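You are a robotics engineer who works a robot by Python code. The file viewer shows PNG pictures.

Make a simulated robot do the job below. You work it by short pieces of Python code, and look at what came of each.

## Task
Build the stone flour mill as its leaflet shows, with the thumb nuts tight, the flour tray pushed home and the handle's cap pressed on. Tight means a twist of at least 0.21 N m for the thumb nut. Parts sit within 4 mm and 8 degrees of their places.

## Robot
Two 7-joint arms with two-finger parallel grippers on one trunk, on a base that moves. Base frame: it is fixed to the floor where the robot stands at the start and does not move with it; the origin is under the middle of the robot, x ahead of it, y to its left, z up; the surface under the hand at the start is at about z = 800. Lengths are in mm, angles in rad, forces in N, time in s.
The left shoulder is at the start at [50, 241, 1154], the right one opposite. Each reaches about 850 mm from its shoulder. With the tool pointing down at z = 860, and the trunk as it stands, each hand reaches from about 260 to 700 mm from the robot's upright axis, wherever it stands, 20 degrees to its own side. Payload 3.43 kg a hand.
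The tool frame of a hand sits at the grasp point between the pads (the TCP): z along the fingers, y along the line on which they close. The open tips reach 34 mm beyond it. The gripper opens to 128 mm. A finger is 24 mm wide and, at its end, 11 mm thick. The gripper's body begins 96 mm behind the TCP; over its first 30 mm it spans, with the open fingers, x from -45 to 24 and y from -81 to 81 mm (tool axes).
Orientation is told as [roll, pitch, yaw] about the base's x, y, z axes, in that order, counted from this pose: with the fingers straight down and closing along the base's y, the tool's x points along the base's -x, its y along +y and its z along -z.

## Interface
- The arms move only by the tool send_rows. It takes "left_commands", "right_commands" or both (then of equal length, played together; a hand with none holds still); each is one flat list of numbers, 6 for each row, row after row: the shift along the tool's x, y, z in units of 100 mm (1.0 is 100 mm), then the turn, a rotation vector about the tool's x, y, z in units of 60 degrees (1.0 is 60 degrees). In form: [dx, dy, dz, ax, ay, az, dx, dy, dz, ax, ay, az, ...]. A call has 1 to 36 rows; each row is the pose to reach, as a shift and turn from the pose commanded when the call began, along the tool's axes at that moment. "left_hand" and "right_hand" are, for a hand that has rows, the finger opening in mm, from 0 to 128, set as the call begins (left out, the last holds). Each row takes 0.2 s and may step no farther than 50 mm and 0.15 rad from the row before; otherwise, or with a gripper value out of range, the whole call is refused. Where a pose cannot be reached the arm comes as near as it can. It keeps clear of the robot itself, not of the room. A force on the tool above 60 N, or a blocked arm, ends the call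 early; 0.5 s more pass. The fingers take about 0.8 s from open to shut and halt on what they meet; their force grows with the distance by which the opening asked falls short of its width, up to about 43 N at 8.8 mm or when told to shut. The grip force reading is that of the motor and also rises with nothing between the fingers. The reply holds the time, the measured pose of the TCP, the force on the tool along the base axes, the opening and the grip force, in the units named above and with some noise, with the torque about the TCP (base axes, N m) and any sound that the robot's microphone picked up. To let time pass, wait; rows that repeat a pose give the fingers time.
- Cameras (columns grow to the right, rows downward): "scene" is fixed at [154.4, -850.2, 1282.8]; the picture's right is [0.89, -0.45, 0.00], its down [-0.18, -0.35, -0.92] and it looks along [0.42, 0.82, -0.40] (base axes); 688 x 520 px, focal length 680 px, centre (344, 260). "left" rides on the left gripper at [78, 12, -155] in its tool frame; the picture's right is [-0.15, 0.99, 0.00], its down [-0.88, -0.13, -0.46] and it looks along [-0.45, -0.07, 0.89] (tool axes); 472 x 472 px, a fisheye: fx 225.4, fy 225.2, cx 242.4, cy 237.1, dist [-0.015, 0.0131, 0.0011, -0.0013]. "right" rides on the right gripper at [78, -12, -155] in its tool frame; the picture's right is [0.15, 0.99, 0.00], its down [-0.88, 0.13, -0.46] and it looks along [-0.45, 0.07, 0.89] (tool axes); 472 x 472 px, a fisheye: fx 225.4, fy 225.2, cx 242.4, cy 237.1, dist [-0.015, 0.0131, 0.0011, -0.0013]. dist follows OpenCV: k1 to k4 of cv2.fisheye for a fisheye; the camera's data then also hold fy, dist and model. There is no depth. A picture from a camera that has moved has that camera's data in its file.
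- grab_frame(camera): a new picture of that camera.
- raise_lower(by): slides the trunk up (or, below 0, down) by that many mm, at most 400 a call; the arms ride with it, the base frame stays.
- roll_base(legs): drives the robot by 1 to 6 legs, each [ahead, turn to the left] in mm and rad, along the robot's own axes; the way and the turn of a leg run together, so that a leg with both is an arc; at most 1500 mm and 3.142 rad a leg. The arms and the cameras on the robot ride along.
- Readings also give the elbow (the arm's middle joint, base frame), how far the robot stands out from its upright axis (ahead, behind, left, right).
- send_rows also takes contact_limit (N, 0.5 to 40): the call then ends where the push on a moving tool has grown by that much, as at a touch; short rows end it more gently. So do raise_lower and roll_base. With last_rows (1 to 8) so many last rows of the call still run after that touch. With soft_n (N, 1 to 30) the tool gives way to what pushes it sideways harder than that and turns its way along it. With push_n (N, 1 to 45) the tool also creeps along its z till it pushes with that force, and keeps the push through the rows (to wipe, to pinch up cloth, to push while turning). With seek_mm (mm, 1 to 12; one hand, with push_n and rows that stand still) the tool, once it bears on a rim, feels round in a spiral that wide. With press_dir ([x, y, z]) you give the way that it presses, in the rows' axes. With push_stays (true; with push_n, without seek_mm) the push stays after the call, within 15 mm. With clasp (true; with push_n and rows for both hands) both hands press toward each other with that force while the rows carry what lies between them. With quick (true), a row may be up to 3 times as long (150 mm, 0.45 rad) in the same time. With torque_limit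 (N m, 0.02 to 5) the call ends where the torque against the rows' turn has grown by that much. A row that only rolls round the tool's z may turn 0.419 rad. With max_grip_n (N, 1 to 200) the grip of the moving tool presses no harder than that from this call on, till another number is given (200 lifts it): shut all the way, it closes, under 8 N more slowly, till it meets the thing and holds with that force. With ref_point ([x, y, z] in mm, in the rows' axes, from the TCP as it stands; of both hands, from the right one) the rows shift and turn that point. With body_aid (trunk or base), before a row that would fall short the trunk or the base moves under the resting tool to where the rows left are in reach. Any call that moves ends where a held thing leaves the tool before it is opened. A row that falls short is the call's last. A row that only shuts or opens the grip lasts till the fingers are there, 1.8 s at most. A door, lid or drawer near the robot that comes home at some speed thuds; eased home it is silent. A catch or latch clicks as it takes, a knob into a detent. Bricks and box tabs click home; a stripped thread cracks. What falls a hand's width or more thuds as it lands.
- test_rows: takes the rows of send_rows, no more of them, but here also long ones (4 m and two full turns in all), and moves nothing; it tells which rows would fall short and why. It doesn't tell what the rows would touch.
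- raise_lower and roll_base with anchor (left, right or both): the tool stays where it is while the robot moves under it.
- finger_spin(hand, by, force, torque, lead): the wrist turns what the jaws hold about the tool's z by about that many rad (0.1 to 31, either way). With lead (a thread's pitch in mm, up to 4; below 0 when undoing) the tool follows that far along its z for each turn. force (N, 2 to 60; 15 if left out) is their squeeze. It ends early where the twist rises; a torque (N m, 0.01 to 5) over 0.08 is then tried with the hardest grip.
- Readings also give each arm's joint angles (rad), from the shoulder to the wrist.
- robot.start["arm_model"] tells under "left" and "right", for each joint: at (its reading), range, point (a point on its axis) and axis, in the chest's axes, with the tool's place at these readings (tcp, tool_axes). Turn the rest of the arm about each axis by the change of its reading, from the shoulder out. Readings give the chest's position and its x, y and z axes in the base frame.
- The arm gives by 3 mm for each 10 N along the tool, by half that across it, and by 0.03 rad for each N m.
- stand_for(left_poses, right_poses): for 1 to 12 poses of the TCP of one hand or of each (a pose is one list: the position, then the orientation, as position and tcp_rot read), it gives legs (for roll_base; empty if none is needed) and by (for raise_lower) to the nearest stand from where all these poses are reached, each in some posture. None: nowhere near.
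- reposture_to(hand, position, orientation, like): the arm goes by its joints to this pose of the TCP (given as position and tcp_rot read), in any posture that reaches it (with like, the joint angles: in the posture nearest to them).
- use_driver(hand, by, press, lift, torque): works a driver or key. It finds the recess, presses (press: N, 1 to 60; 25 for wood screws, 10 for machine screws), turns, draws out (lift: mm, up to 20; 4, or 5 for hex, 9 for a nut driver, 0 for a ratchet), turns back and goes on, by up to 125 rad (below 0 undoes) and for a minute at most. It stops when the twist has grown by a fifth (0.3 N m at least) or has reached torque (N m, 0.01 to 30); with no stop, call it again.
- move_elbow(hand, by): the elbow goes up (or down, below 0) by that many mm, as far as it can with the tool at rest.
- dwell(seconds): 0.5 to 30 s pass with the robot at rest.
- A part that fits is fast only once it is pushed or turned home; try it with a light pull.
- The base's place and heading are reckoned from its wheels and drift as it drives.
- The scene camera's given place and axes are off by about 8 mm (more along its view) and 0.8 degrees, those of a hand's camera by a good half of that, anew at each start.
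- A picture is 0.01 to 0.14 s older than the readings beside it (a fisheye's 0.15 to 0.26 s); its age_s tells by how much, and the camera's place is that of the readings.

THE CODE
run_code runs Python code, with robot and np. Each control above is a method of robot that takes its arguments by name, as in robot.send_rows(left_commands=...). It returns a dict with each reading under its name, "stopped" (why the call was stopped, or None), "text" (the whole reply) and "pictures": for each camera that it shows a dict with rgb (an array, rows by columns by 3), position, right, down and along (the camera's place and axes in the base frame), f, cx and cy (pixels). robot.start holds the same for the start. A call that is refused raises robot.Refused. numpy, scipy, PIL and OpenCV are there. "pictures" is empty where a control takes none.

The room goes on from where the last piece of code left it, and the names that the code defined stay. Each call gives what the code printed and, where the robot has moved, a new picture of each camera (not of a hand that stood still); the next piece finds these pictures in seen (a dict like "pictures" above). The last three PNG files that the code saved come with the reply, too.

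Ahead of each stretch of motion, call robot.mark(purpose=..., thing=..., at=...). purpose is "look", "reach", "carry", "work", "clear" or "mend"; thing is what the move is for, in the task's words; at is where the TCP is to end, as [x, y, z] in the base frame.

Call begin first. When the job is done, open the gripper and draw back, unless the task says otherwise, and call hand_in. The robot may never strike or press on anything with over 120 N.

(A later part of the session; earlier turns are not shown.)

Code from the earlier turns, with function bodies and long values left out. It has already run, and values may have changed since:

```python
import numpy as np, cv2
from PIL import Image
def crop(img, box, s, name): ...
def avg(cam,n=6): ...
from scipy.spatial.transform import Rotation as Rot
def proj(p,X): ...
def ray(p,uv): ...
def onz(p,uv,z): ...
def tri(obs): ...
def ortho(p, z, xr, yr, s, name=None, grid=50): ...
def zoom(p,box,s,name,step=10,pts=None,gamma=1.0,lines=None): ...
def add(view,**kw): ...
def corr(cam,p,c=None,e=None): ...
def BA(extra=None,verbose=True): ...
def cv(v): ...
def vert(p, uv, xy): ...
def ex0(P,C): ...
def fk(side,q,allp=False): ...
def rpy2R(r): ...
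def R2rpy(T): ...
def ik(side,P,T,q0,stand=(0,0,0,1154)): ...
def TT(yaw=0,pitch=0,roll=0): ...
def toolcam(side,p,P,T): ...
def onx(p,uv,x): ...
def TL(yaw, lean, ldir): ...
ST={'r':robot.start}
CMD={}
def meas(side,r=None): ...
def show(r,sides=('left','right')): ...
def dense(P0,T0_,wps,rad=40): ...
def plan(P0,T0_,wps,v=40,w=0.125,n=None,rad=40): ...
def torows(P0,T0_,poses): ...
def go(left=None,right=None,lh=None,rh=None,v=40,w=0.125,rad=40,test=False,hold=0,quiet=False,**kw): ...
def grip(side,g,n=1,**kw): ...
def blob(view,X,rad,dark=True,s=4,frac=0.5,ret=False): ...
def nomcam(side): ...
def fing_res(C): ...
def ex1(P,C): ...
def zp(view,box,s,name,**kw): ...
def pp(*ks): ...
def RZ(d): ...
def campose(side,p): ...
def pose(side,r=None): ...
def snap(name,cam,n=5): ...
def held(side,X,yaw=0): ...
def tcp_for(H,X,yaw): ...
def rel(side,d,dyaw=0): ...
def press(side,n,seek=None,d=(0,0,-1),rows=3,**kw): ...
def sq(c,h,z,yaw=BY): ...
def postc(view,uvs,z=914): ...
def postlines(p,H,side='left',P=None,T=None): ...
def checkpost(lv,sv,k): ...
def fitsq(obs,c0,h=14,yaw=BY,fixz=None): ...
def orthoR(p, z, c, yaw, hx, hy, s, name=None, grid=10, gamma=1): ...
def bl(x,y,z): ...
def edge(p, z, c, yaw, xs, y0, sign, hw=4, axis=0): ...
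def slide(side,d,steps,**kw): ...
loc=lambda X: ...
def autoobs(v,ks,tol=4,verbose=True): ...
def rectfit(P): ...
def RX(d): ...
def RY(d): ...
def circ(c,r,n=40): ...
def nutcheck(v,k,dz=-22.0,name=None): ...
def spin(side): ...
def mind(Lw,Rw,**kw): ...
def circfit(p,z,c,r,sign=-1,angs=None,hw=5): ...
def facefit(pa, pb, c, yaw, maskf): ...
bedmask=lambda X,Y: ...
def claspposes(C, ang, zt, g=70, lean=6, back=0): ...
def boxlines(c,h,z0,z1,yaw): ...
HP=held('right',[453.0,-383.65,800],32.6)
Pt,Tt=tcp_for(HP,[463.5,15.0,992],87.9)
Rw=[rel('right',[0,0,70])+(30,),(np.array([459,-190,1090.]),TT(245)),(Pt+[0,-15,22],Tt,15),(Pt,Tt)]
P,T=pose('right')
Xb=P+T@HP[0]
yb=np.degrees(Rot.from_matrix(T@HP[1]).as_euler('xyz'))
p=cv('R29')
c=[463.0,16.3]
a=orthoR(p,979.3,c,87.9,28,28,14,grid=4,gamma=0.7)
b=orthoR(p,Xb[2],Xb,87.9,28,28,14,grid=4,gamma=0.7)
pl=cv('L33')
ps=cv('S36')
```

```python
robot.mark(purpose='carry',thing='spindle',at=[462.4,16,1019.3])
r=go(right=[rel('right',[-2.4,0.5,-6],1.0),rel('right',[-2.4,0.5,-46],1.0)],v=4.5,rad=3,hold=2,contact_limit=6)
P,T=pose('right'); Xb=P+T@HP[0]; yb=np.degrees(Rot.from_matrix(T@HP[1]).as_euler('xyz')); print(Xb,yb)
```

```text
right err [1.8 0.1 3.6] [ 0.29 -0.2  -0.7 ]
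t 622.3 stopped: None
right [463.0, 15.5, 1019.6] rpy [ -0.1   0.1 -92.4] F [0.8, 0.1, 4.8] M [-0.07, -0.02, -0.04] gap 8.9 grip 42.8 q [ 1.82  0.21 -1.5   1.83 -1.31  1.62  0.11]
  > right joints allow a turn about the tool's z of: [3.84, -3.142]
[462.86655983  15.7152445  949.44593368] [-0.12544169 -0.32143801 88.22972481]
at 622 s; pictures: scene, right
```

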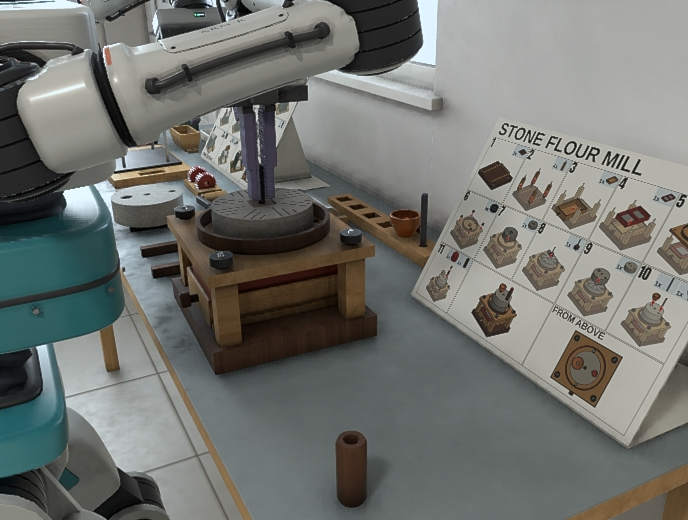

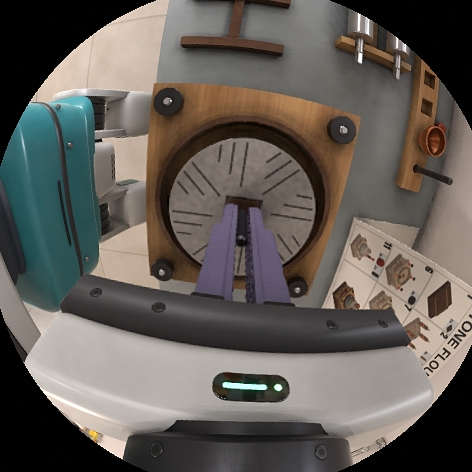

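```python
snap('R30','right'); snap('S37','scene'); snap('L34','left')
zoom(cv('R29'),(0,70,180,320),4,'a.png')
zoom(cv('L32'),(300,10,472,240),4,'b.png')
zoom(cv('S37'),(0,170,200,520),3,'c.png')
```

```text
at 622 s; pictures: a.png, b.png, c.png
```

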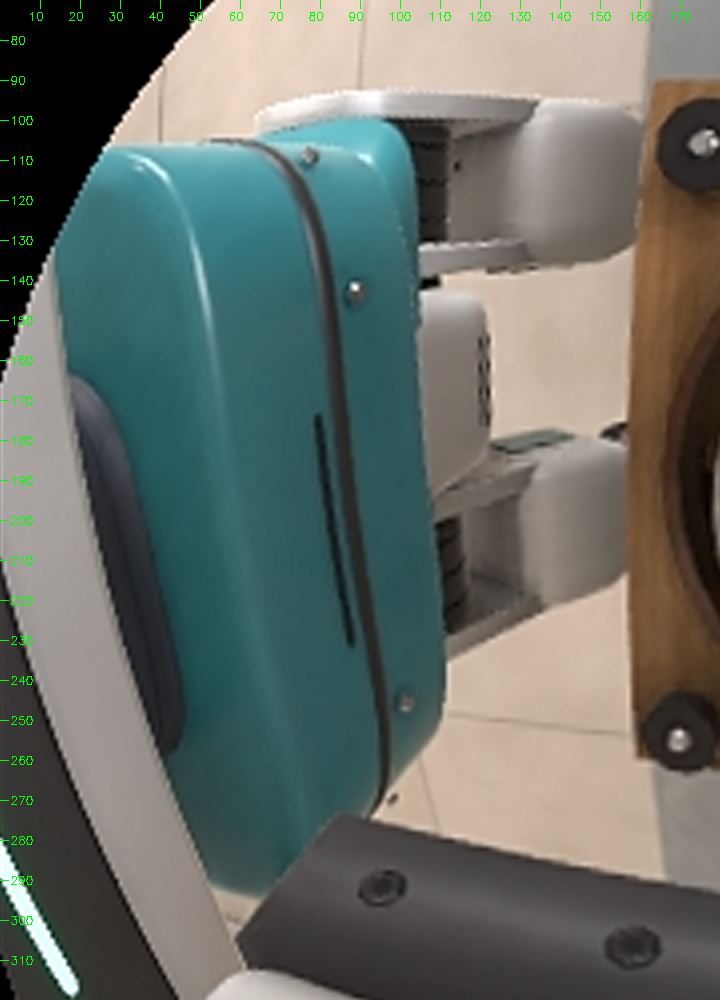

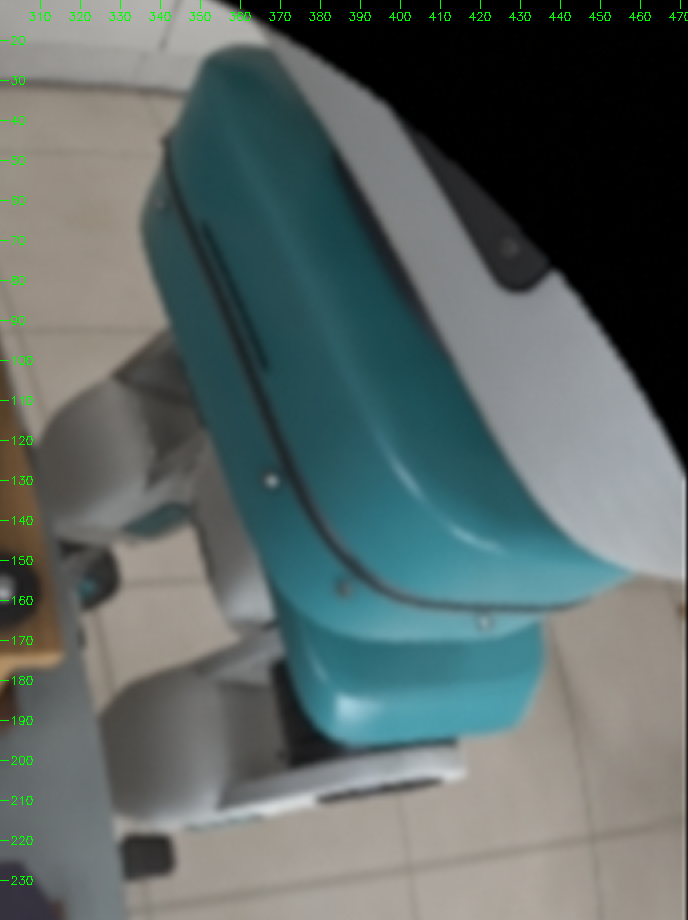

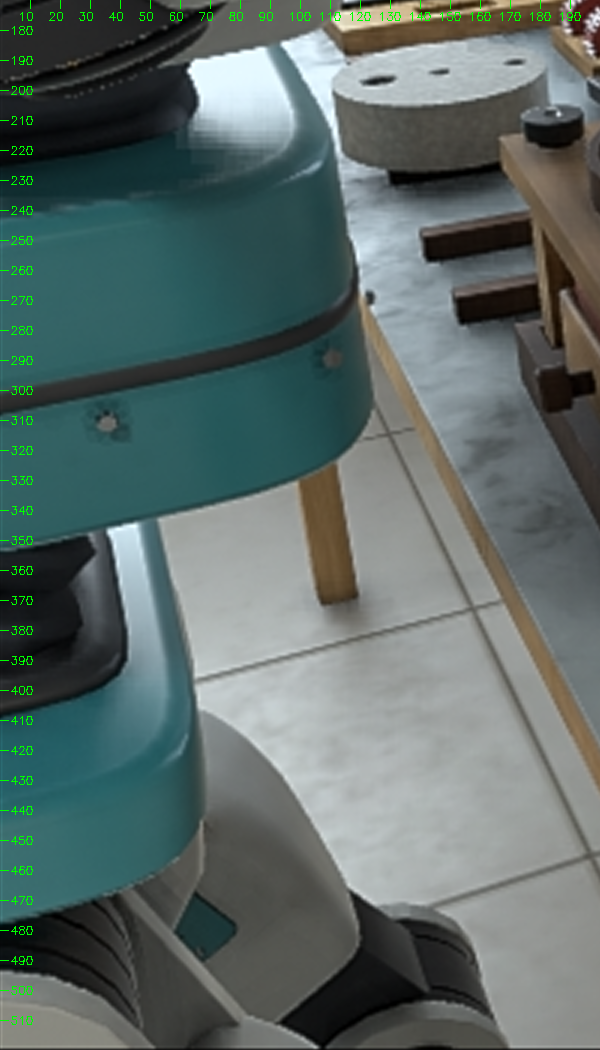

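```python
pR,pL,pS=cv('R29'),cv('L32'),cv('S37')
print('front left screw',tri([(pR,(89,143)),(pL,(368,130))]))
print('corner left screw',tri([(pR,(77.5,109)),(pL,(386,157))]))
print('front right screw',tri([(pR,(101.5,245.7)),(pL,(340.5,60.5)),(pS,(123.5,269))]))
print('corner right screw',tri([(pR,(98,269.5)),(pS,(111,289))]))
X=tri([(pR,(98,269.5)),(pS,(111,289))])[0]
print('side screw',onz(pS,(35.7,311),X[2]),onz(pL,(421.3,165.5),X[2]))
print('belly bottom?',[ (z,np.round(onz(pS,(100,328),z))) for z in (880,900,920)])
print('hip corner',[ (z,np.round(onz(pL,(378,192),z)),np.round(onz(pR,(100,103),z)),np.round(onz(pS,(64,452),z))) for z in (700,740,780,820)])
print('knee',[ (z,np.round(onz(pL,(325,205),z)),np.round(onz(pR,(160,112),z))) for z in (300,400,500,600)])
```

```text
front left screw (array([253.7254684 ,  77.86326479, 954.74036019]), [array([ 0.2, -0.1]), array([ 0.1, -0.1])])
corner left screw (array([235.50861219, 127.31084129, 958.04403759]), [array([ 0.3, -0.1]), array([ 0.2, -0.1])])
front right screw (array([256.14071895, -77.13960694, 957.65505497]), [array([ 0.3, -0. ]), array([-0.5, -0. ]), array([-1.2, -0.3])])
corner right screw (array([ 235.03319336, -126.18163134,  957.24756834]), [array([0.2, 0. ]), array([-0.3, -0.1])])
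side screw [ 158.43199555 -143.69148861  957.24756834] [158.52002896 142.35381513 957.24756834]
belly bottom? [(880, array([223., -59., 880.])), (900, array([220., -99., 900.])), (920, array([ 216., -139.,  920.]))]
hip corner [(700, array([104., 142., 700.]), array([ 90., 168., 700.]), array([155., -30., 700.])), (740, array([129., 148., 740.]), array([118., 162., 740.]), array([156., -86., 740.])), (780, array([155., 155., 780.]), array([147., 156., 780.]), array([ 156., -142.,  780.])), (820, array([180., 161., 820.]), array([176., 150., 820.]), array([ 157., -199.,  820.]))]
knee [(300, array([141., 113., 300.]), array([109., 160., 300.])), (400, array([174., 125., 400.]), array([147., 153., 400.])), (500, array([207., 137., 500.]), array([185., 145., 500.])), (600, array([240., 150., 600.]), array([224., 138., 600.]))]
at 622 s; pictures: none, as the robot has not moved
```

```python
def claspposes(C,ang,zt,g=96,lean=28,back=0):
    # ang: heading from the stone's centre to the LEFT hand; zt: z of the touching finger tip corners; cameras inward
    out={}
    for side,a in(('left',ang),('right',ang+180)):
        u=RZ(a)@[1,0,0]; T=TL(a,lean,a+180)
        rc=np.sqrt(70**2-(g/2)**2)+back
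        tip=np.array([C[0],C[1],zt])+u*rc
        out[side]=(tip-T@np.array([12,0,34]),T)
    return out
def ikrep(cp,stand):
    o=[]
    for s in('left','right'):
        q=np.array([1.6,.6,-1.4,1.6,-1.3,1.5,-0.5])
        res=ik(s,*cp[s],q,stand=stand)
        w=cp[s][0]-cp[s][1][:,2]*237
        o.append(f"{s[0]} e{res[1]:.1f} q{np.round(res[0],1)} el{np.round(res[2])} w{np.round(w)}")
    return ' '.join(o)
for h in(30,40,50,60):
  for d in (0,15,30):
    print(h,d,ikrep(claspposes((396,517),90+h+d,843),(118.6,0,np.radians(h),1158)))
for d in(0,-15,-30,-45):
    for z in(1005,1070):
        print('place',d,z,ikrep(claspposes((463,16),90+d,z),(118.6,0,0,1158)))
cp=claspposes((396,517),155,843)
f=lambda a:[float(x) for x in list(a[0])+list(R2rpy(a[1]))]
print(robot.stand_for(left_poses=[f(cp['left'])],right_poses=[f(cp['right'])]))
```

```text
30 0 l e0.0 q[ 1.3  1.1 -1.4  1.2 -1.2  1.4 -1.5] el[  38.  541. 1115.] w[ 302.  680. 1077.] r e0.0 q[ 1.4 -0.3 -1.5  0.7 -1.5  1.1 -0.6] el[ 473.   55. 1103.] w[ 490.  354. 1077.]
30 15 l e0.0 q[ 1.3  1.3 -1.5  1.5 -1.2  1.2 -1.2] el[ -11.  539. 1128.] w[ 263.  650. 1077.] r e19.9 q[ 1.4 -0.4 -1.6  0.5 -1.3  1.2 -1. ] el[ 457.   68. 1110.] w[ 529.  384. 1077.]
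30 30 l e0.0 q[ 1.3  1.4 -1.5  1.7 -1.3  1.  -0.9] el[ -49.  530. 1141.] w[ 233.  611. 1077.] r e55.5 q[ 1.4 -0.4 -1.6  0.5 -1.2  1.2 -1.3] el[ 458.   69. 1112.] w[ 559.  423. 1077.]
40 0 l e0.0 q[ 1.3  0.9 -1.4  1.2 -1.2  1.4 -1.4] el[  10.  523. 1104.] w[ 275.  662. 1077.] r e0.0 q[ 1.4 -0.1 -1.5  0.9 -1.5  1.1 -0.7] el[ 517.   73. 1099.] w[ 517.  372. 1077.]
40 15 l e0.0 q[ 1.3  1.1 -1.4  1.5 -1.3  1.2 -1. ] el[ -38.  522. 1113.] w[ 241.  625. 1077.] r e3.7 q[ 1.4 -0.4 -1.5  0.2 -1.2  1.3 -1.4] el[ 441.  127. 1115.] w[ 551.  409. 1077.]
40 30 l e0.0 q[ 1.3  1.2 -1.5  1.7 -1.4  1.  -0.6] el[ -71.  517. 1122.] w[ 219.  582. 1077.] r e41.9 q[ 1.4 -0.4 -1.6  0.2 -1.2  1.4 -1.6] el[ 441.  127. 1118.] w[ 573.  452. 1077.]
50 0 l e0.0 q[ 1.3  0.7 -1.4  1.1 -1.3  1.3 -1.2] el[ -13.  497. 1098.] w[ 251.  638. 1077.] r e0.0 q[ 1.4  0.2 -1.5  1.  -1.4  1.2 -0.8] el[ 553.   96. 1096.] w[ 541.  396. 1077.]
50 15 l e0.0 q[ 1.3  0.8 -1.4  1.4 -1.4  1.1 -0.8] el[ -57.  498. 1103.] w[ 225.  597. 1077.] r e0.1 q[ 1.4 -0.1 -1.4  0.4 -1.3  1.4 -1.4] el[ 489.  149. 1108.] w[ 567.  437. 1077.]
50 30 l e0.0 q[ 1.3  0.9 -1.5  1.7 -1.6  1.  -0.3] el[ -84.  496. 1108.] w[ 210.  550. 1077.] r e34.0 q[ 1.4 -0.2 -1.4  0.1 -1.3  1.5 -1.8] el[ 452.  168. 1119.] w[ 582.  484. 1077.]
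60 0 l e0.0 q[ 1.3  0.5 -1.4  1.1 -1.4  1.3 -1. ] el[ -30.  466. 1096.] w[ 233.  611. 1077.] r e0.0 q[ 1.3  0.4 -1.4  1.1 -1.4  1.2 -1. ] el[ 581.  124. 1095.] w[ 559.  423. 1077.]
60 15 l e0.0 q[ 1.3  0.6 -1.5  1.4 -1.5  1.1 -0.6] el[ -70.  469. 1098.] w[ 214.  566. 1077.] r e0.0 q[ 1.4  0.2 -1.4  0.6 -1.3  1.4 -1.5] el[ 528.  173. 1103.] w[ 578.  468. 1077.]
60 30 l e0.0 q[ 1.3  0.6 -1.5  1.6 -1.7  1.  -0.1] el[ -88.  468. 1097.] w[ 207.  517. 1077.] r e25.1 q[ 1.4 -0.1 -1.5  0.1 -1.3  1.6 -1.9] el[ 465.  210. 1118.] w[ 585.  517. 1077.]
place 0 1005 l e0.0 q[ 1.6  0.9 -1.3  2.2 -1.3  1.3 -0.3] el[ 367.  480. 1167.] w[ 463.  205. 1239.] r e0.0 q[ 1.6  0.8 -1.3  2.2 -1.3  1.3 -0.2] el[ 392. -456. 1169.] w[ 463. -173. 1239.]
place 0 1070 l e0.0 q[ 1.7  0.9 -1.2  2.1 -1.1  1.4 -0.2] el[ 374.  471. 1196.] w[ 463.  205. 1304.] r e0.0 q[ 1.7  0.8 -1.2  2.1 -1.1  1.4 -0.2] el[ 397. -447. 1201.] w[ 463. -173. 1304.]
place -15 1005 l e0.0 q[ 1.6  0.8 -1.3  2.  -1.2  1.4 -0.6] el[ 388.  461. 1160.] w[ 512.  198. 1239.] r e0.0 q[ 1.6  0.8 -1.3  2.4 -1.4  1.3  0.2] el[ 389. -459. 1176.] w[ 414. -166. 1239.]
place -15 1070 l e0.0 q[ 1.7  0.8 -1.2  2.  -1.1  1.5 -0.6] el[ 396.  450. 1188.] w[ 512.  198. 1304.] r e0.0 q[ 1.8  0.8 -1.2  2.3 -1.2  1.4  0.2] el[ 389. -452. 1215.] w[ 414. -166. 1304.]
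place -30 1005 l e0.0 q[ 1.5  0.7 -1.3  1.8 -1.1  1.6 -0.9] el[ 415.  431. 1155.] w[ 557.  179. 1239.] r e0.0 q[ 1.6  0.8 -1.3  2.5 -1.6  1.4  0.7] el[ 406. -440. 1182.] w[ 369. -147. 1239.]
place -30 1070 l e0.0 q[ 1.6  0.7 -1.2  1.8 -1.   1.7 -0.9] el[ 422.  419. 1183.] w[ 557.  179. 1304.] r e0.0 q[ 1.9  0.8 -1.2  2.4 -1.3  1.4  0.7] el[ 395. -439. 1235.] w[ 369. -147. 1304.]
place -45 1005 l e0.0 q[ 1.5  0.6 -1.3  1.6 -1.1  1.7 -1.2] el[ 440.  392. 1153.] w[ 596.  149. 1239.] r e13.1 q[ 1.6  0.5 -1.2  2.5 -1.7  1.6  1.2] el[ 446. -380. 1170.] w[ 330. -117. 1239.]
place -45 1070 l e0.0 q[ 1.6  0.5 -1.2  1.6 -1.   1.8 -1.1] el[ 445.  380. 1183.] w[ 596.  149. 1304.] r e0.0 q[ 2.   0.6 -1.3  2.4 -1.4  1.4  1.1] el[ 410. -405. 1266.] w[ 330. -117. 1304.]
{'stopped': None, 'text': 'legs: [[0.0, -1.326], [-309.2, 0.0], [0.0, 1.85]]\nby: 0.0', 'legs': [[0.0, -1.326], [-309.2, 0.0], [0.0, 1.85]], 'by': 0.0, 'pictures': {}}
at 622 s; pictures: scene
```

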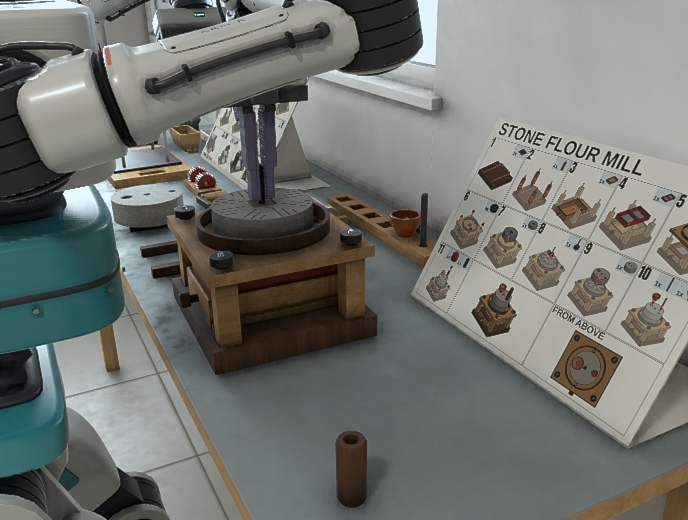

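```python
for lean in(24,28):
  for h,d in((58,10),(60,10),(62,8),(64,6)):
    print(lean,h,d,ikrep(claspposes((396,517),90+h+d,845,lean=lean,back=8),(118.6,0,np.radians(h),1158)))
  for z in (1007,1075): print('place',ikrep(claspposes((463,16),72,z,lean=lean),(118.6,0,0,1158)))
CMD['right']=pose('right')
cp=claspposes((675,0),98,1062,back=12)
Rw=[rel('right',[0,-8,68])+(25,),cp['right']]; Lw=[cp['left']]
go(left=Lw,right=Rw,test=True); mind(Lw,Rw)
# the pick pose as the body would see it after the turn
def tobody(P,T,h): 
    return np.array([118.6,0,0])+RZ(-h)@(P-[118.6,0,0]),RZ(-h)@T
cq=claspposes((396,517),160,845,back=0); cq={s:tobody(*cq[s],62) for s in cq}; print({s:np.round(cq[s][0]) for s in cq})
go(left=Lw+[cq['left']],right=Rw+[cq['right']],test=True)
ce=claspposes((463,16),72,1075,back=-8); cf=claspposes((463,16),72,1005,back=-8)
go(left=Lw+[ce['left'],cf['left']],right=Rw+[ce['right'],cf['right']],test=True)
```

```text
24 58 10 l e0.0 q[ 1.4  0.6 -1.5  1.3 -1.4  1.2 -0.7] el[ -51.  476. 1106.] w[ 229.  584. 1088.] r e0.0 q[ 1.4  0.2 -1.4  0.8 -1.4  1.4 -1.2] el[ 546.  150. 1107.] w[ 563.  450. 1088.]
24 60 10 l e0.0 q[ 1.4  0.5 -1.5  1.3 -1.5  1.2 -0.7] el[ -53.  470. 1106.] w[ 227.  579. 1088.] r e0.0 q[ 1.4  0.2 -1.4  0.8 -1.4  1.4 -1.3] el[ 551.  156. 1107.] w[ 565.  455. 1088.]
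24 62 8 l e0.0 q[ 1.4  0.5 -1.5  1.2 -1.5  1.2 -0.7] el[ -50.  463. 1105.] w[ 227.  579. 1088.] r e0.0 q[ 1.4  0.3 -1.4  0.9 -1.4  1.4 -1.2] el[ 563.  155. 1106.] w[ 565.  455. 1088.]
24 64 6 l e0.0 q[ 1.4  0.4 -1.5  1.2 -1.5  1.2 -0.8] el[ -47.  455. 1105.] w[ 227.  579. 1088.] r e0.0 q[ 1.4  0.4 -1.4  0.9 -1.4  1.3 -1.2] el[ 574.  156. 1106.] w[ 565.  455. 1088.]
place l e0.0 q[ 1.6  0.8 -1.3  2.  -1.2  1.5 -0.6] el[ 402.  446. 1169.] w[ 516.  180. 1250.] r e0.0 q[ 1.7  0.8 -1.3  2.3 -1.4  1.4  0.4] el[ 403. -442. 1190.] w[ 410. -148. 1250.]
place l e0.0 q[ 1.7  0.7 -1.2  1.9 -1.1  1.6 -0.6] el[ 408.  434. 1199.] w[ 516.  180. 1318.] r e0.0 q[ 1.9  0.7 -1.3  2.2 -1.2  1.4  0.3] el[ 398. -436. 1233.] w[ 410. -148. 1318.]
28 58 10 l e0.0 q[ 1.3  0.6 -1.4  1.3 -1.4  1.2 -0.8] el[ -63.  475. 1098.] w[ 214.  591. 1079.] r e0.0 q[ 1.4  0.2 -1.4  0.8 -1.3  1.4 -1.3] el[ 550.  145. 1100.] w[ 578.  443. 1079.]
28 60 10 l e0.0 q[ 1.3  0.6 -1.4  1.3 -1.4  1.1 -0.8] el[ -65.  469. 1098.] w[ 211.  584. 1079.] r e0.0 q[ 1.4  0.3 -1.4  0.8 -1.3  1.4 -1.3] el[ 555.  151. 1100.] w[ 581.  450. 1079.]
28 62 8 l e0.0 q[ 1.3  0.5 -1.4  1.3 -1.4  1.2 -0.8] el[ -62.  462. 1097.] w[ 211.  584. 1079.] r e0.0 q[ 1.4  0.3 -1.4  0.9 -1.3  1.4 -1.3] el[ 567.  150. 1099.] w[ 581.  450. 1079.]
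28 64 6 l e0.0 q[ 1.3  0.5 -1.4  1.2 -1.4  1.2 -0.8] el[ -59.  455. 1097.] w[ 211.  584. 1079.] r e0.0 q[ 1.4  0.4 -1.4  0.9 -1.3  1.3 -1.2] el[ 577.  150. 1098.] w[ 581.  450. 1079.]
place l e0.0 q[ 1.6  0.8 -1.3  2.  -1.2  1.5 -0.7] el[ 394.  455. 1160.] w[ 521.  196. 1241.] r e0.0 q[ 1.6  0.8 -1.3  2.4 -1.5  1.3  0.3] el[ 391. -457. 1178.] w[ 405. -164. 1241.]
place l e0.0 q[ 1.7  0.8 -1.2  1.9 -1.   1.6 -0.6] el[ 402.  444. 1189.] w[ 521.  196. 1309.] r e0.0 q[ 1.8  0.8 -1.2  2.3 -1.2  1.4  0.3] el[ 389. -451. 1221.] w[ 405. -164. 1309.]
9 rows; every row is in reach
[210. 201. 195. 191. 187. 183. 181. 179. 179.]
{'left': array([695.,  75., 869.]), 'right': array([716., -79., 869.])}
15 rows; every row is in reach
16 rows; every row is in reach
at 622 s; pictures: scene
```

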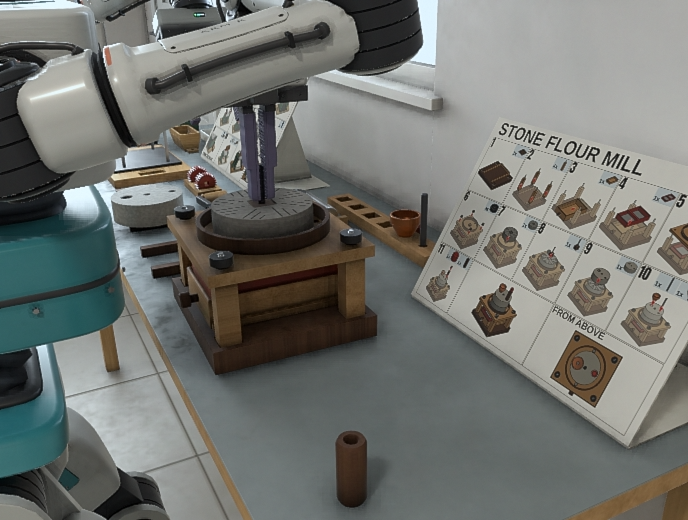

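```python
robot.mark(purpose='clear',thing='spindle',at=list(np.round(cp['right'][0],1)))
r=grip('right',96,n=3)
snap('R31','right'); snap('S38','scene'); snap('L35','left')
p=cv('R31'); print('stone',circfit(p,979.3,[463.2,16],70,-1,np.r_[np.arange(20,160,8)]))
a=orthoR(p,976.8,[463,16],87.9,28,28,14,grid=4,gamma=0.7)
b=orthoR(p,1028,[463,16],87.9,28,28,14,grid=4,gamma=0.7)
Image.fromarray(np.hstack([a,b])).save('a.png')
```

```text
t 624.7 stopped: None
right [463.0, 15.3, 1019.6] rpy [ -0.2   0.1 -92.4] F [1.2, -0.1, 0.9] M [0.01, -0.01, 0.0] gap 95.6 grip 0.1 q [ 1.82  0.21 -1.5   1.83 -1.3   1.62  0.11]
  > right joints allow a turn about the tool's z of: [3.84, -3.142]
stone (array([462.8 ,  16.09,  69.54]), np.float64(0.1))
at 625 s; pictures: scene, right, a.png
```

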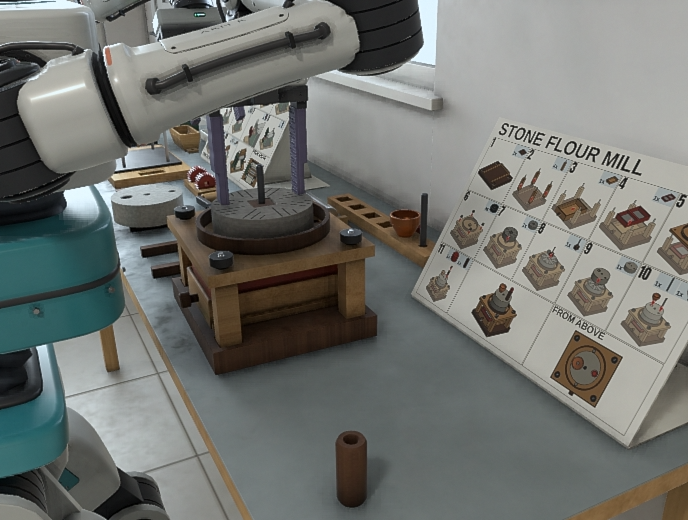

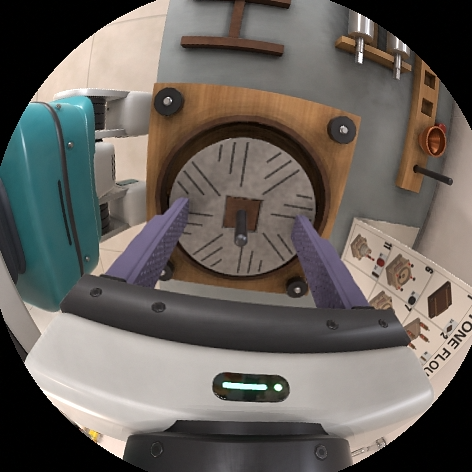

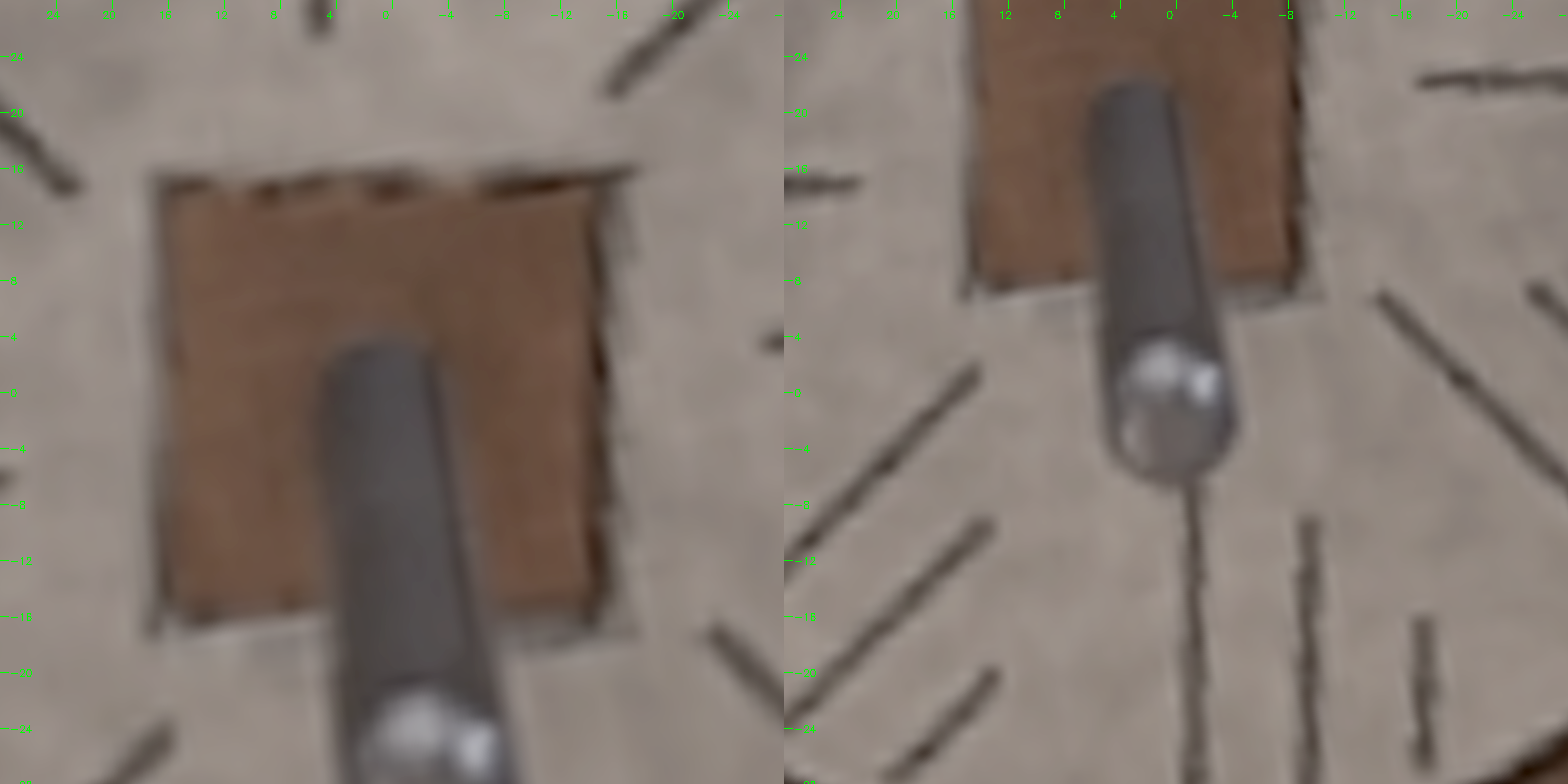

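```python
CMD['right']=pose('right')
cp=claspposes((690,0),98,1062,back=12)
Rw=[rel('right',[0,-8,68])+(25,),cp['right']]; Lw=[cp['left']]
robot.mark(purpose='reach',thing='runner stone',at=list(np.round(cp['right'][0],1)))
r=go(left=Lw,right=Rw,lh=96,v=35,hold=2)
print(r['left_elbow'],r['right_elbow'],r['stands out'],r['chest position'])
```

```text
left err [-0.9 -0.1  0.2] [-0.11 -0.17 -0.17]
right err [ 1.7  2.5 -4. ] [0.39 0.26 0.35]
t 627.6 stopped: None
left [676.6, 88.5, 1086.6] rpy [-0.2 28.1 97.7] F [-0.2, -0.4, -0.7] M [0.02, 0.02, 0.0] gap 96.1 grip 0.0 q [ 1.75  0.54 -1.43  1.28 -1.19  1.45 -0.64]
right [704.2, -86.1, 1082.4] rpy [ -0.2  28.4 -81.8] F [0.9, 0.3, 1.1] M [-0.01, -0.03, -0.03] gap 95.6 grip 0.0 q [ 1.68  0.33 -1.27  0.87 -1.25  1.68 -1.08]
  > left joints allow a turn about the tool's z of: [2.269, -4.014]
  > right joints allow a turn about the tool's z of: [4.189, -1.92]
[438.1, 384.6, 1212.4] [469.0, -322.1, 1196.8] [664.0, 280.0, 451.0, 393.0] [119.0, -0.2, 1159.6]
at 628 s; pictures: scene, right, left
```

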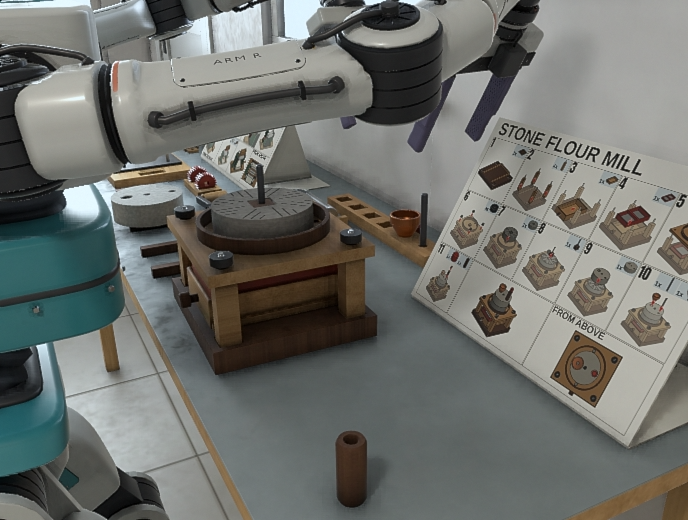

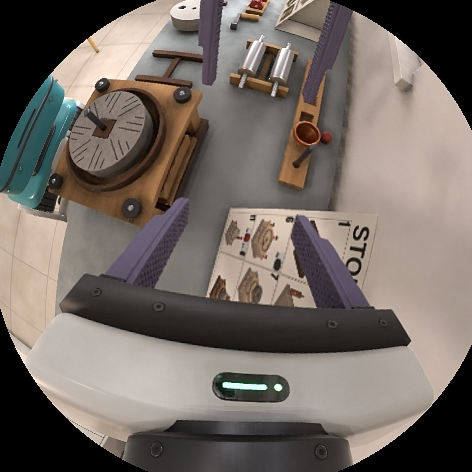

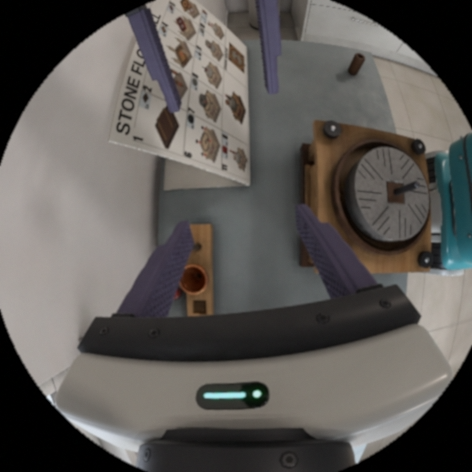

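```python
snap('R32','right'); snap('L36','left'); snap('S39','scene')
def pairrows(steps,C):
    # steps: list of (shift, yaw change in deg) of the point C; returns the arguments for send_rows with ref_point
    a={}
    for s in('left','right'):
        T=CMD[s][1]; o=[]
        for d,y in steps: o+=list(T.T@np.array(d,float)/100)+list(T.T@np.array([0,0,y/60.]))
        a[s+'_commands']=[round(float(x),5) for x in o]
    a['ref_point']=[round(float(x),2) for x in CMD['right'][1].T@(np.array(C,float)-CMD['right'][0])]
    return a
def pairrows_x(steps,C):
    C=np.array(C,float)
    return {s+'_commands':torows(*CMD[s],[(C+d+RZ(y)@(CMD[s][0]-C),RZ(y)@CMD[s][1]) for d,y in steps]) for s in('left','right')}
C0=[690,0,1062]
for st in ([(np.array([5.*i,0,0]),6.*i) for i in range(1,9)],[(np.array([10.*i,0,0]),-7.*i) for i in range(1,9)]):
    try: print('REF',robot.test_rows(**pairrows(st,C0))['text'])
    except Exception as e: print(e)
    print('EXP',robot.test_rows(**pairrows_x(st,C0))['text'])
```

```text
REF right hand would fall short: row 2, 3, 4, 5, 6, 7, 8 (row 2: the arm is stretched; short by 5.0 mm and 0.035 rad; no clear posture reaches the last pose from here; it does with the base 200.0 mm ahead and 0.0 to the left; with body_aid the robot looks for a place from which the rows are in reach)
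EXP right hand would fall short: row 2, 3, 4, 5, 6, 7, 8 (row 2: the arm is stretched; short by 5.0 mm and 0.035 rad; no clear posture reaches the last pose from here; it does with the base 200.0 mm ahead and 0.0 to the left; with body_aid the robot looks for a place from which the rows are in reach)
REF left hand would fall short: row 4, 5, 6, 7, 8 (row 4: the arm is stretched; short by 21.0 mm and 0.122 rad; no clear posture reaches the last pose from here; it does with the base 300.0 mm ahead and 0.0 to the left; with body_aid the robot looks for a place from which the rows are in reach)
EXP left hand would fall short: row 4, 5, 6, 7, 8 (row 4: the arm is stretched; short by 23.0 mm and 0.122 rad; no clear posture reaches the last pose from here; it does with the base 300.0 mm ahead and 0.0 to the left; with body_aid the robot looks for a place from which the rows are in reach)
at 628 s; pictures: scene
```

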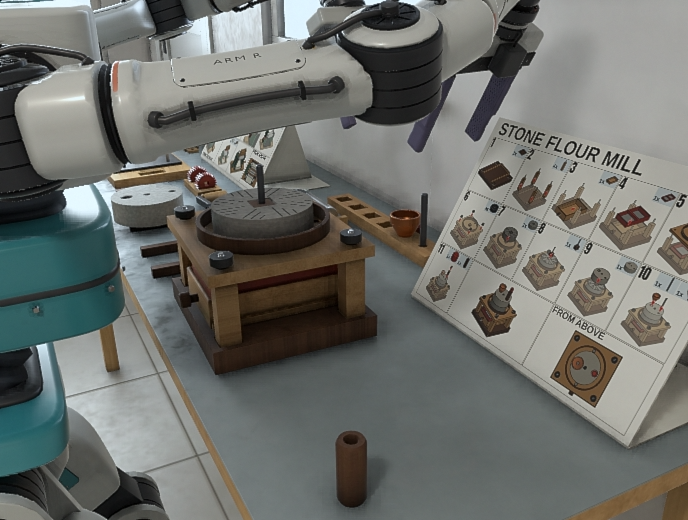

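```python
pR,pL=cv('R29'),cv('L32')
for nm,a,b in[('thigh rear',(64,102),(416,202)),('thigh plate front',(130,97),(356,212)),('hip corner hl',(92,110),(388,187)),('hip bottom',(103,110),(383,194))]:
    X,e=tri([(pR,a),(pL,b)]); print(nm,np.round(X),e,'r',np.round(np.hypot(X[0]-119,X[1])))
zoom(cv('S39'),(0,300,300,520),4,'a.png')
zoom(cv('R32'),(0,60,110,240),5,'b.png')
```

```text
thigh rear [ -3. 184. 740.] [array([ 0.5, -0.2]), array([ 0.5, -0.2])] r 221.0
thigh plate front [150. 184. 635.] [array([ 1.8, -0.4]), array([ 1.5, -0.6])] r 187.0
hip corner hl [119. 144. 775.] [array([-0.6,  0.2]), array([-0.5,  0.2])] r 144.0
hip bottom [ 90. 149. 693.] [array([-1.9,  0.3]), array([-1.6,  0.5])] r 151.0
at 628 s; pictures: a.png, b.png
```

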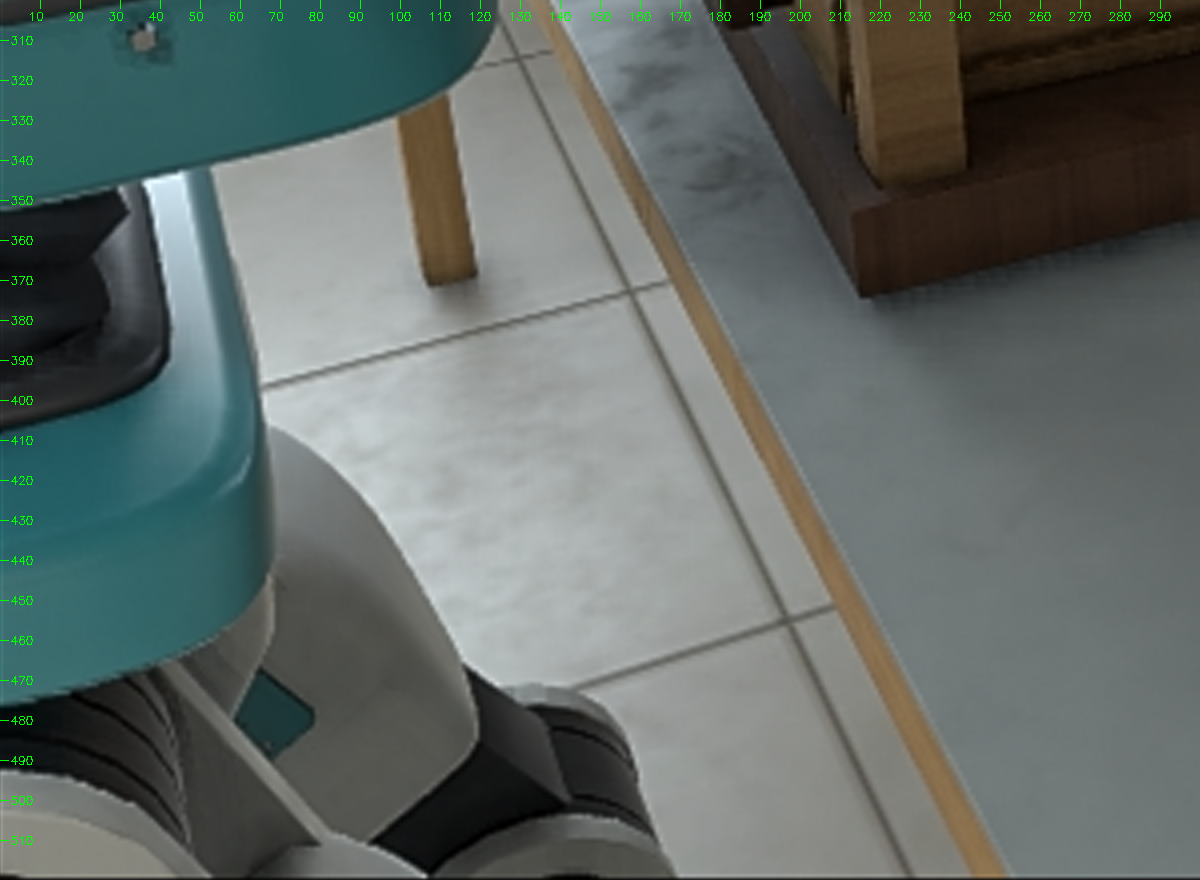

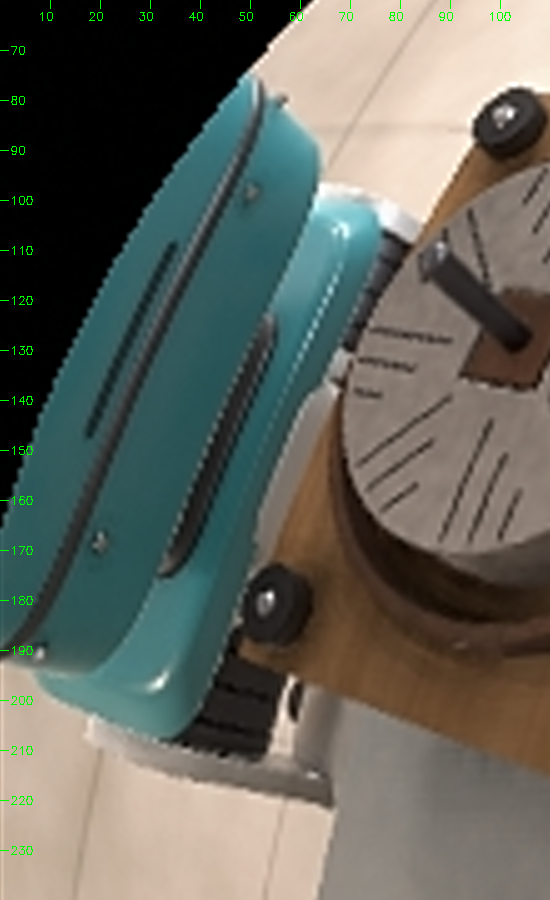

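```python
robot.mark(purpose='reach',thing='runner stone',at=[475,490,1085])
r=robot.roll_base(legs=[[0,1.11]]); show(r); print(r['robot x, y, heading'],r['chest position'],r['chest axes'],r['left_elbow'],r['right_elbow'])
for s in('left','right'): CMD[s]=pose(s)
snap('R33','right'); snap('L37','left'); snap('S40','scene')
```

```text
t 633.7 stopped: stopped in leg 1: the robot was blocked (the scanner: something stands in the base's way); the commanded pose is now the measured one
left [531.1, 385.2, 1087.4] rpy [-1.000e-01  2.810e+01  1.318e+02] F [0.8, 0.9, 0.9] M [0.0, 0.01, 0.0] gap 96.1 grip 0.1 q [ 1.75  0.54 -1.43  1.29 -1.19  1.45 -0.64]
right [652.0, 258.4, 1083.0] rpy [  0.   28.1 -47.6] F [0.1, -0.7, 0.1] M [-0.01, 0.01, -0.01] gap 95.6 grip 0.1 q [ 1.68  0.34 -1.27  0.88 -1.25  1.68 -1.08]
  > stops so far: 1
  > stopped in leg 1: the robot was blocked (the scanner: something stands in the base's way); the commanded pose is now the measured one
[119.6, -4.1, 0.591] [119.0, -0.3, 1159.6] [[0.8287, 0.5596, 0.0], [-0.5596, 0.8287, 0.0], [0.0, 0.0, 1.0]] [169.4, 500.0, 1212.5] [586.7, -80.3, 1196.3]
at 634 s; pictures: scene, right, left
```

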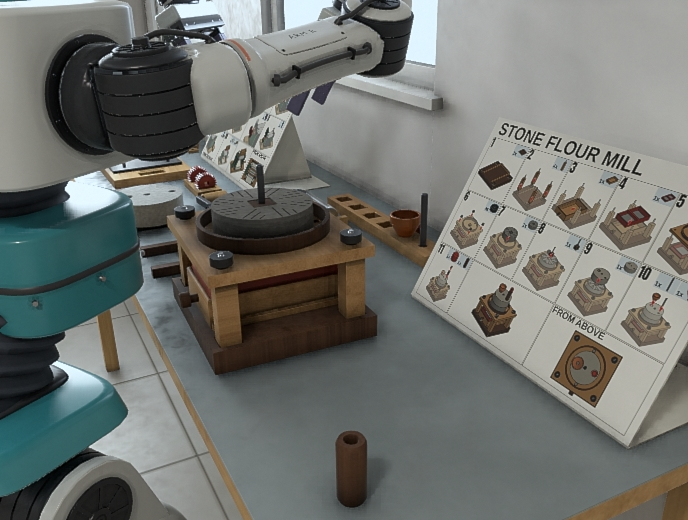

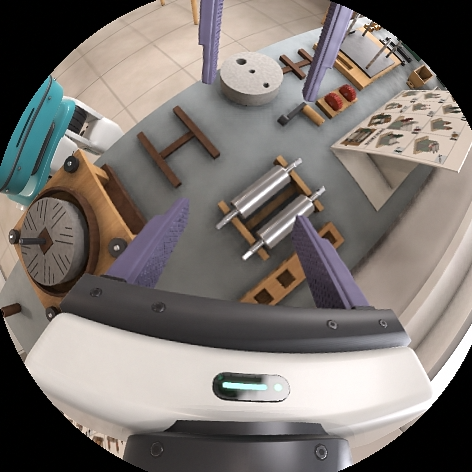

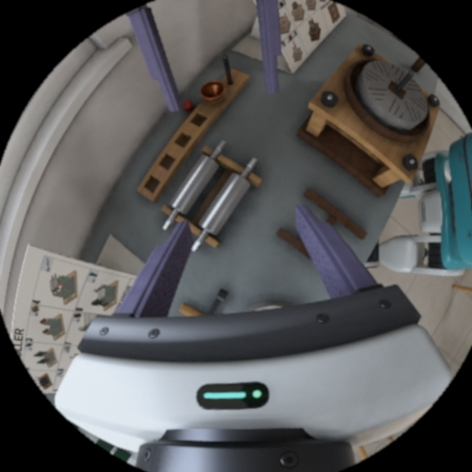

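```python
def armpts(side,q,stand):
    Rb=RZ(np.degrees(stand[2])); P,T,pts,ax=fk(side,q,True)
    return pts@Rb.T+[stand[0],stand[1],stand[3]],ax@Rb.T
st=(119.0,-0.3,np.radians(34.03),1159.6)
pts,ax=armpts('right',np.array(ST['r']['right_joint angles']),st); print(np.round(pts),np.round(ax,2))
def cyl(c,a,r,h0,h1):
    a=a/np.linalg.norm(a); u=np.cross(a,[1,0,0.01]); u/=np.linalg.norm(u); v=np.cross(a,u)
    t=np.linspace(0,2*np.pi,30)
    return [c+a*h+r*(np.outer(np.cos(t),u)+np.outer(np.sin(t),v)) for h in(h0,h1)]
p=cv('S40'); L=[proj(p,pts)]+[proj(p,c) for c in cyl(pts[3],ax[3],42,-50,50)]+[proj(p,c) for c in cyl(pts[1],ax[1],42,-50,50)]
zoom(p,(0,0,460,260),2.5,'a.png',lines=L,step=20)
pts2,ax2=armpts('right',np.array([1.68,0.33,-1.27,0.87,-1.25,1.68,-1.08]),(119,-0.2,0,1159.6))
p=cv('S39'); L=[proj(p,pts2)]+[proj(p,c) for c in cyl(pts2[3],ax2[3],42,-50,50)]
zoom(p,(0,0,560,260),2,'b.png',lines=L,step=20)
for ang in(95,105,115,125):
    print(ang,ikrep(claspposes((396,517),ang,845,back=8),st))
```

```text
[[ 2.590e+02 -1.190e+02  1.160e+03]
 [ 2.950e+02 -1.720e+02  1.160e+03]
 [ 3.850e+02 -1.490e+02  1.169e+03]
 [ 5.880e+02 -7.600e+01  1.198e+03]
 [ 6.450e+02 -1.000e+00  1.226e+03]
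 [ 7.270e+02  1.740e+02  1.291e+03]
 [ 7.100e+02  1.930e+02  1.243e+03]] [[ 0.56 -0.83  0.  ]
 [ 0.09  0.06 -0.99]
 [ 0.96  0.25  0.1 ]
 [-0.01 -0.34  0.94]
 [ 0.4   0.86  0.32]
 [-0.87  0.26  0.41]
 [-0.32  0.35 -0.88]]
95 l e0.1 q[ 1.4  0.5 -1.4  0.4 -1.3  1.8 -2.2] el[ 171.  498. 1114.] w[ 379.  713. 1079.] r e0.0 q[ 1.4 -0.1 -1.6  1.3 -2.   1.1  0.4] el[ 514.   38. 1093.] w[ 413.  321. 1079.]
105 l e0.0 q[ 1.3  0.8 -1.4  0.8 -1.3  1.6 -1.9] el[ 110.  522. 1109.] w[ 345.  707. 1079.] r e0.0 q[ 1.4 -0.1 -1.6  1.2 -1.8  1.   0.1] el[ 518.   36. 1100.] w[ 447.  327. 1079.]
115 l e0.0 q[ 1.3  0.9 -1.4  1.  -1.2  1.5 -1.7] el[  62.  532. 1108.] w[ 313.  695. 1079.] r e0.0 q[ 1.4 -0.1 -1.6  1.  -1.6  1.  -0.3] el[ 513.   41. 1102.] w[ 479.  339. 1079.]
125 l e0.0 q[ 1.3  1.  -1.4  1.2 -1.2  1.4 -1.5] el[  21.  535. 1112.] w[ 283.  678. 1079.] r e0.0 q[ 1.4 -0.2 -1.5  0.8 -1.5  1.1 -0.7] el[ 497.   57. 1102.] w[ 509.  356. 1079.]
at 634 s; pictures: a.png, b.png
```

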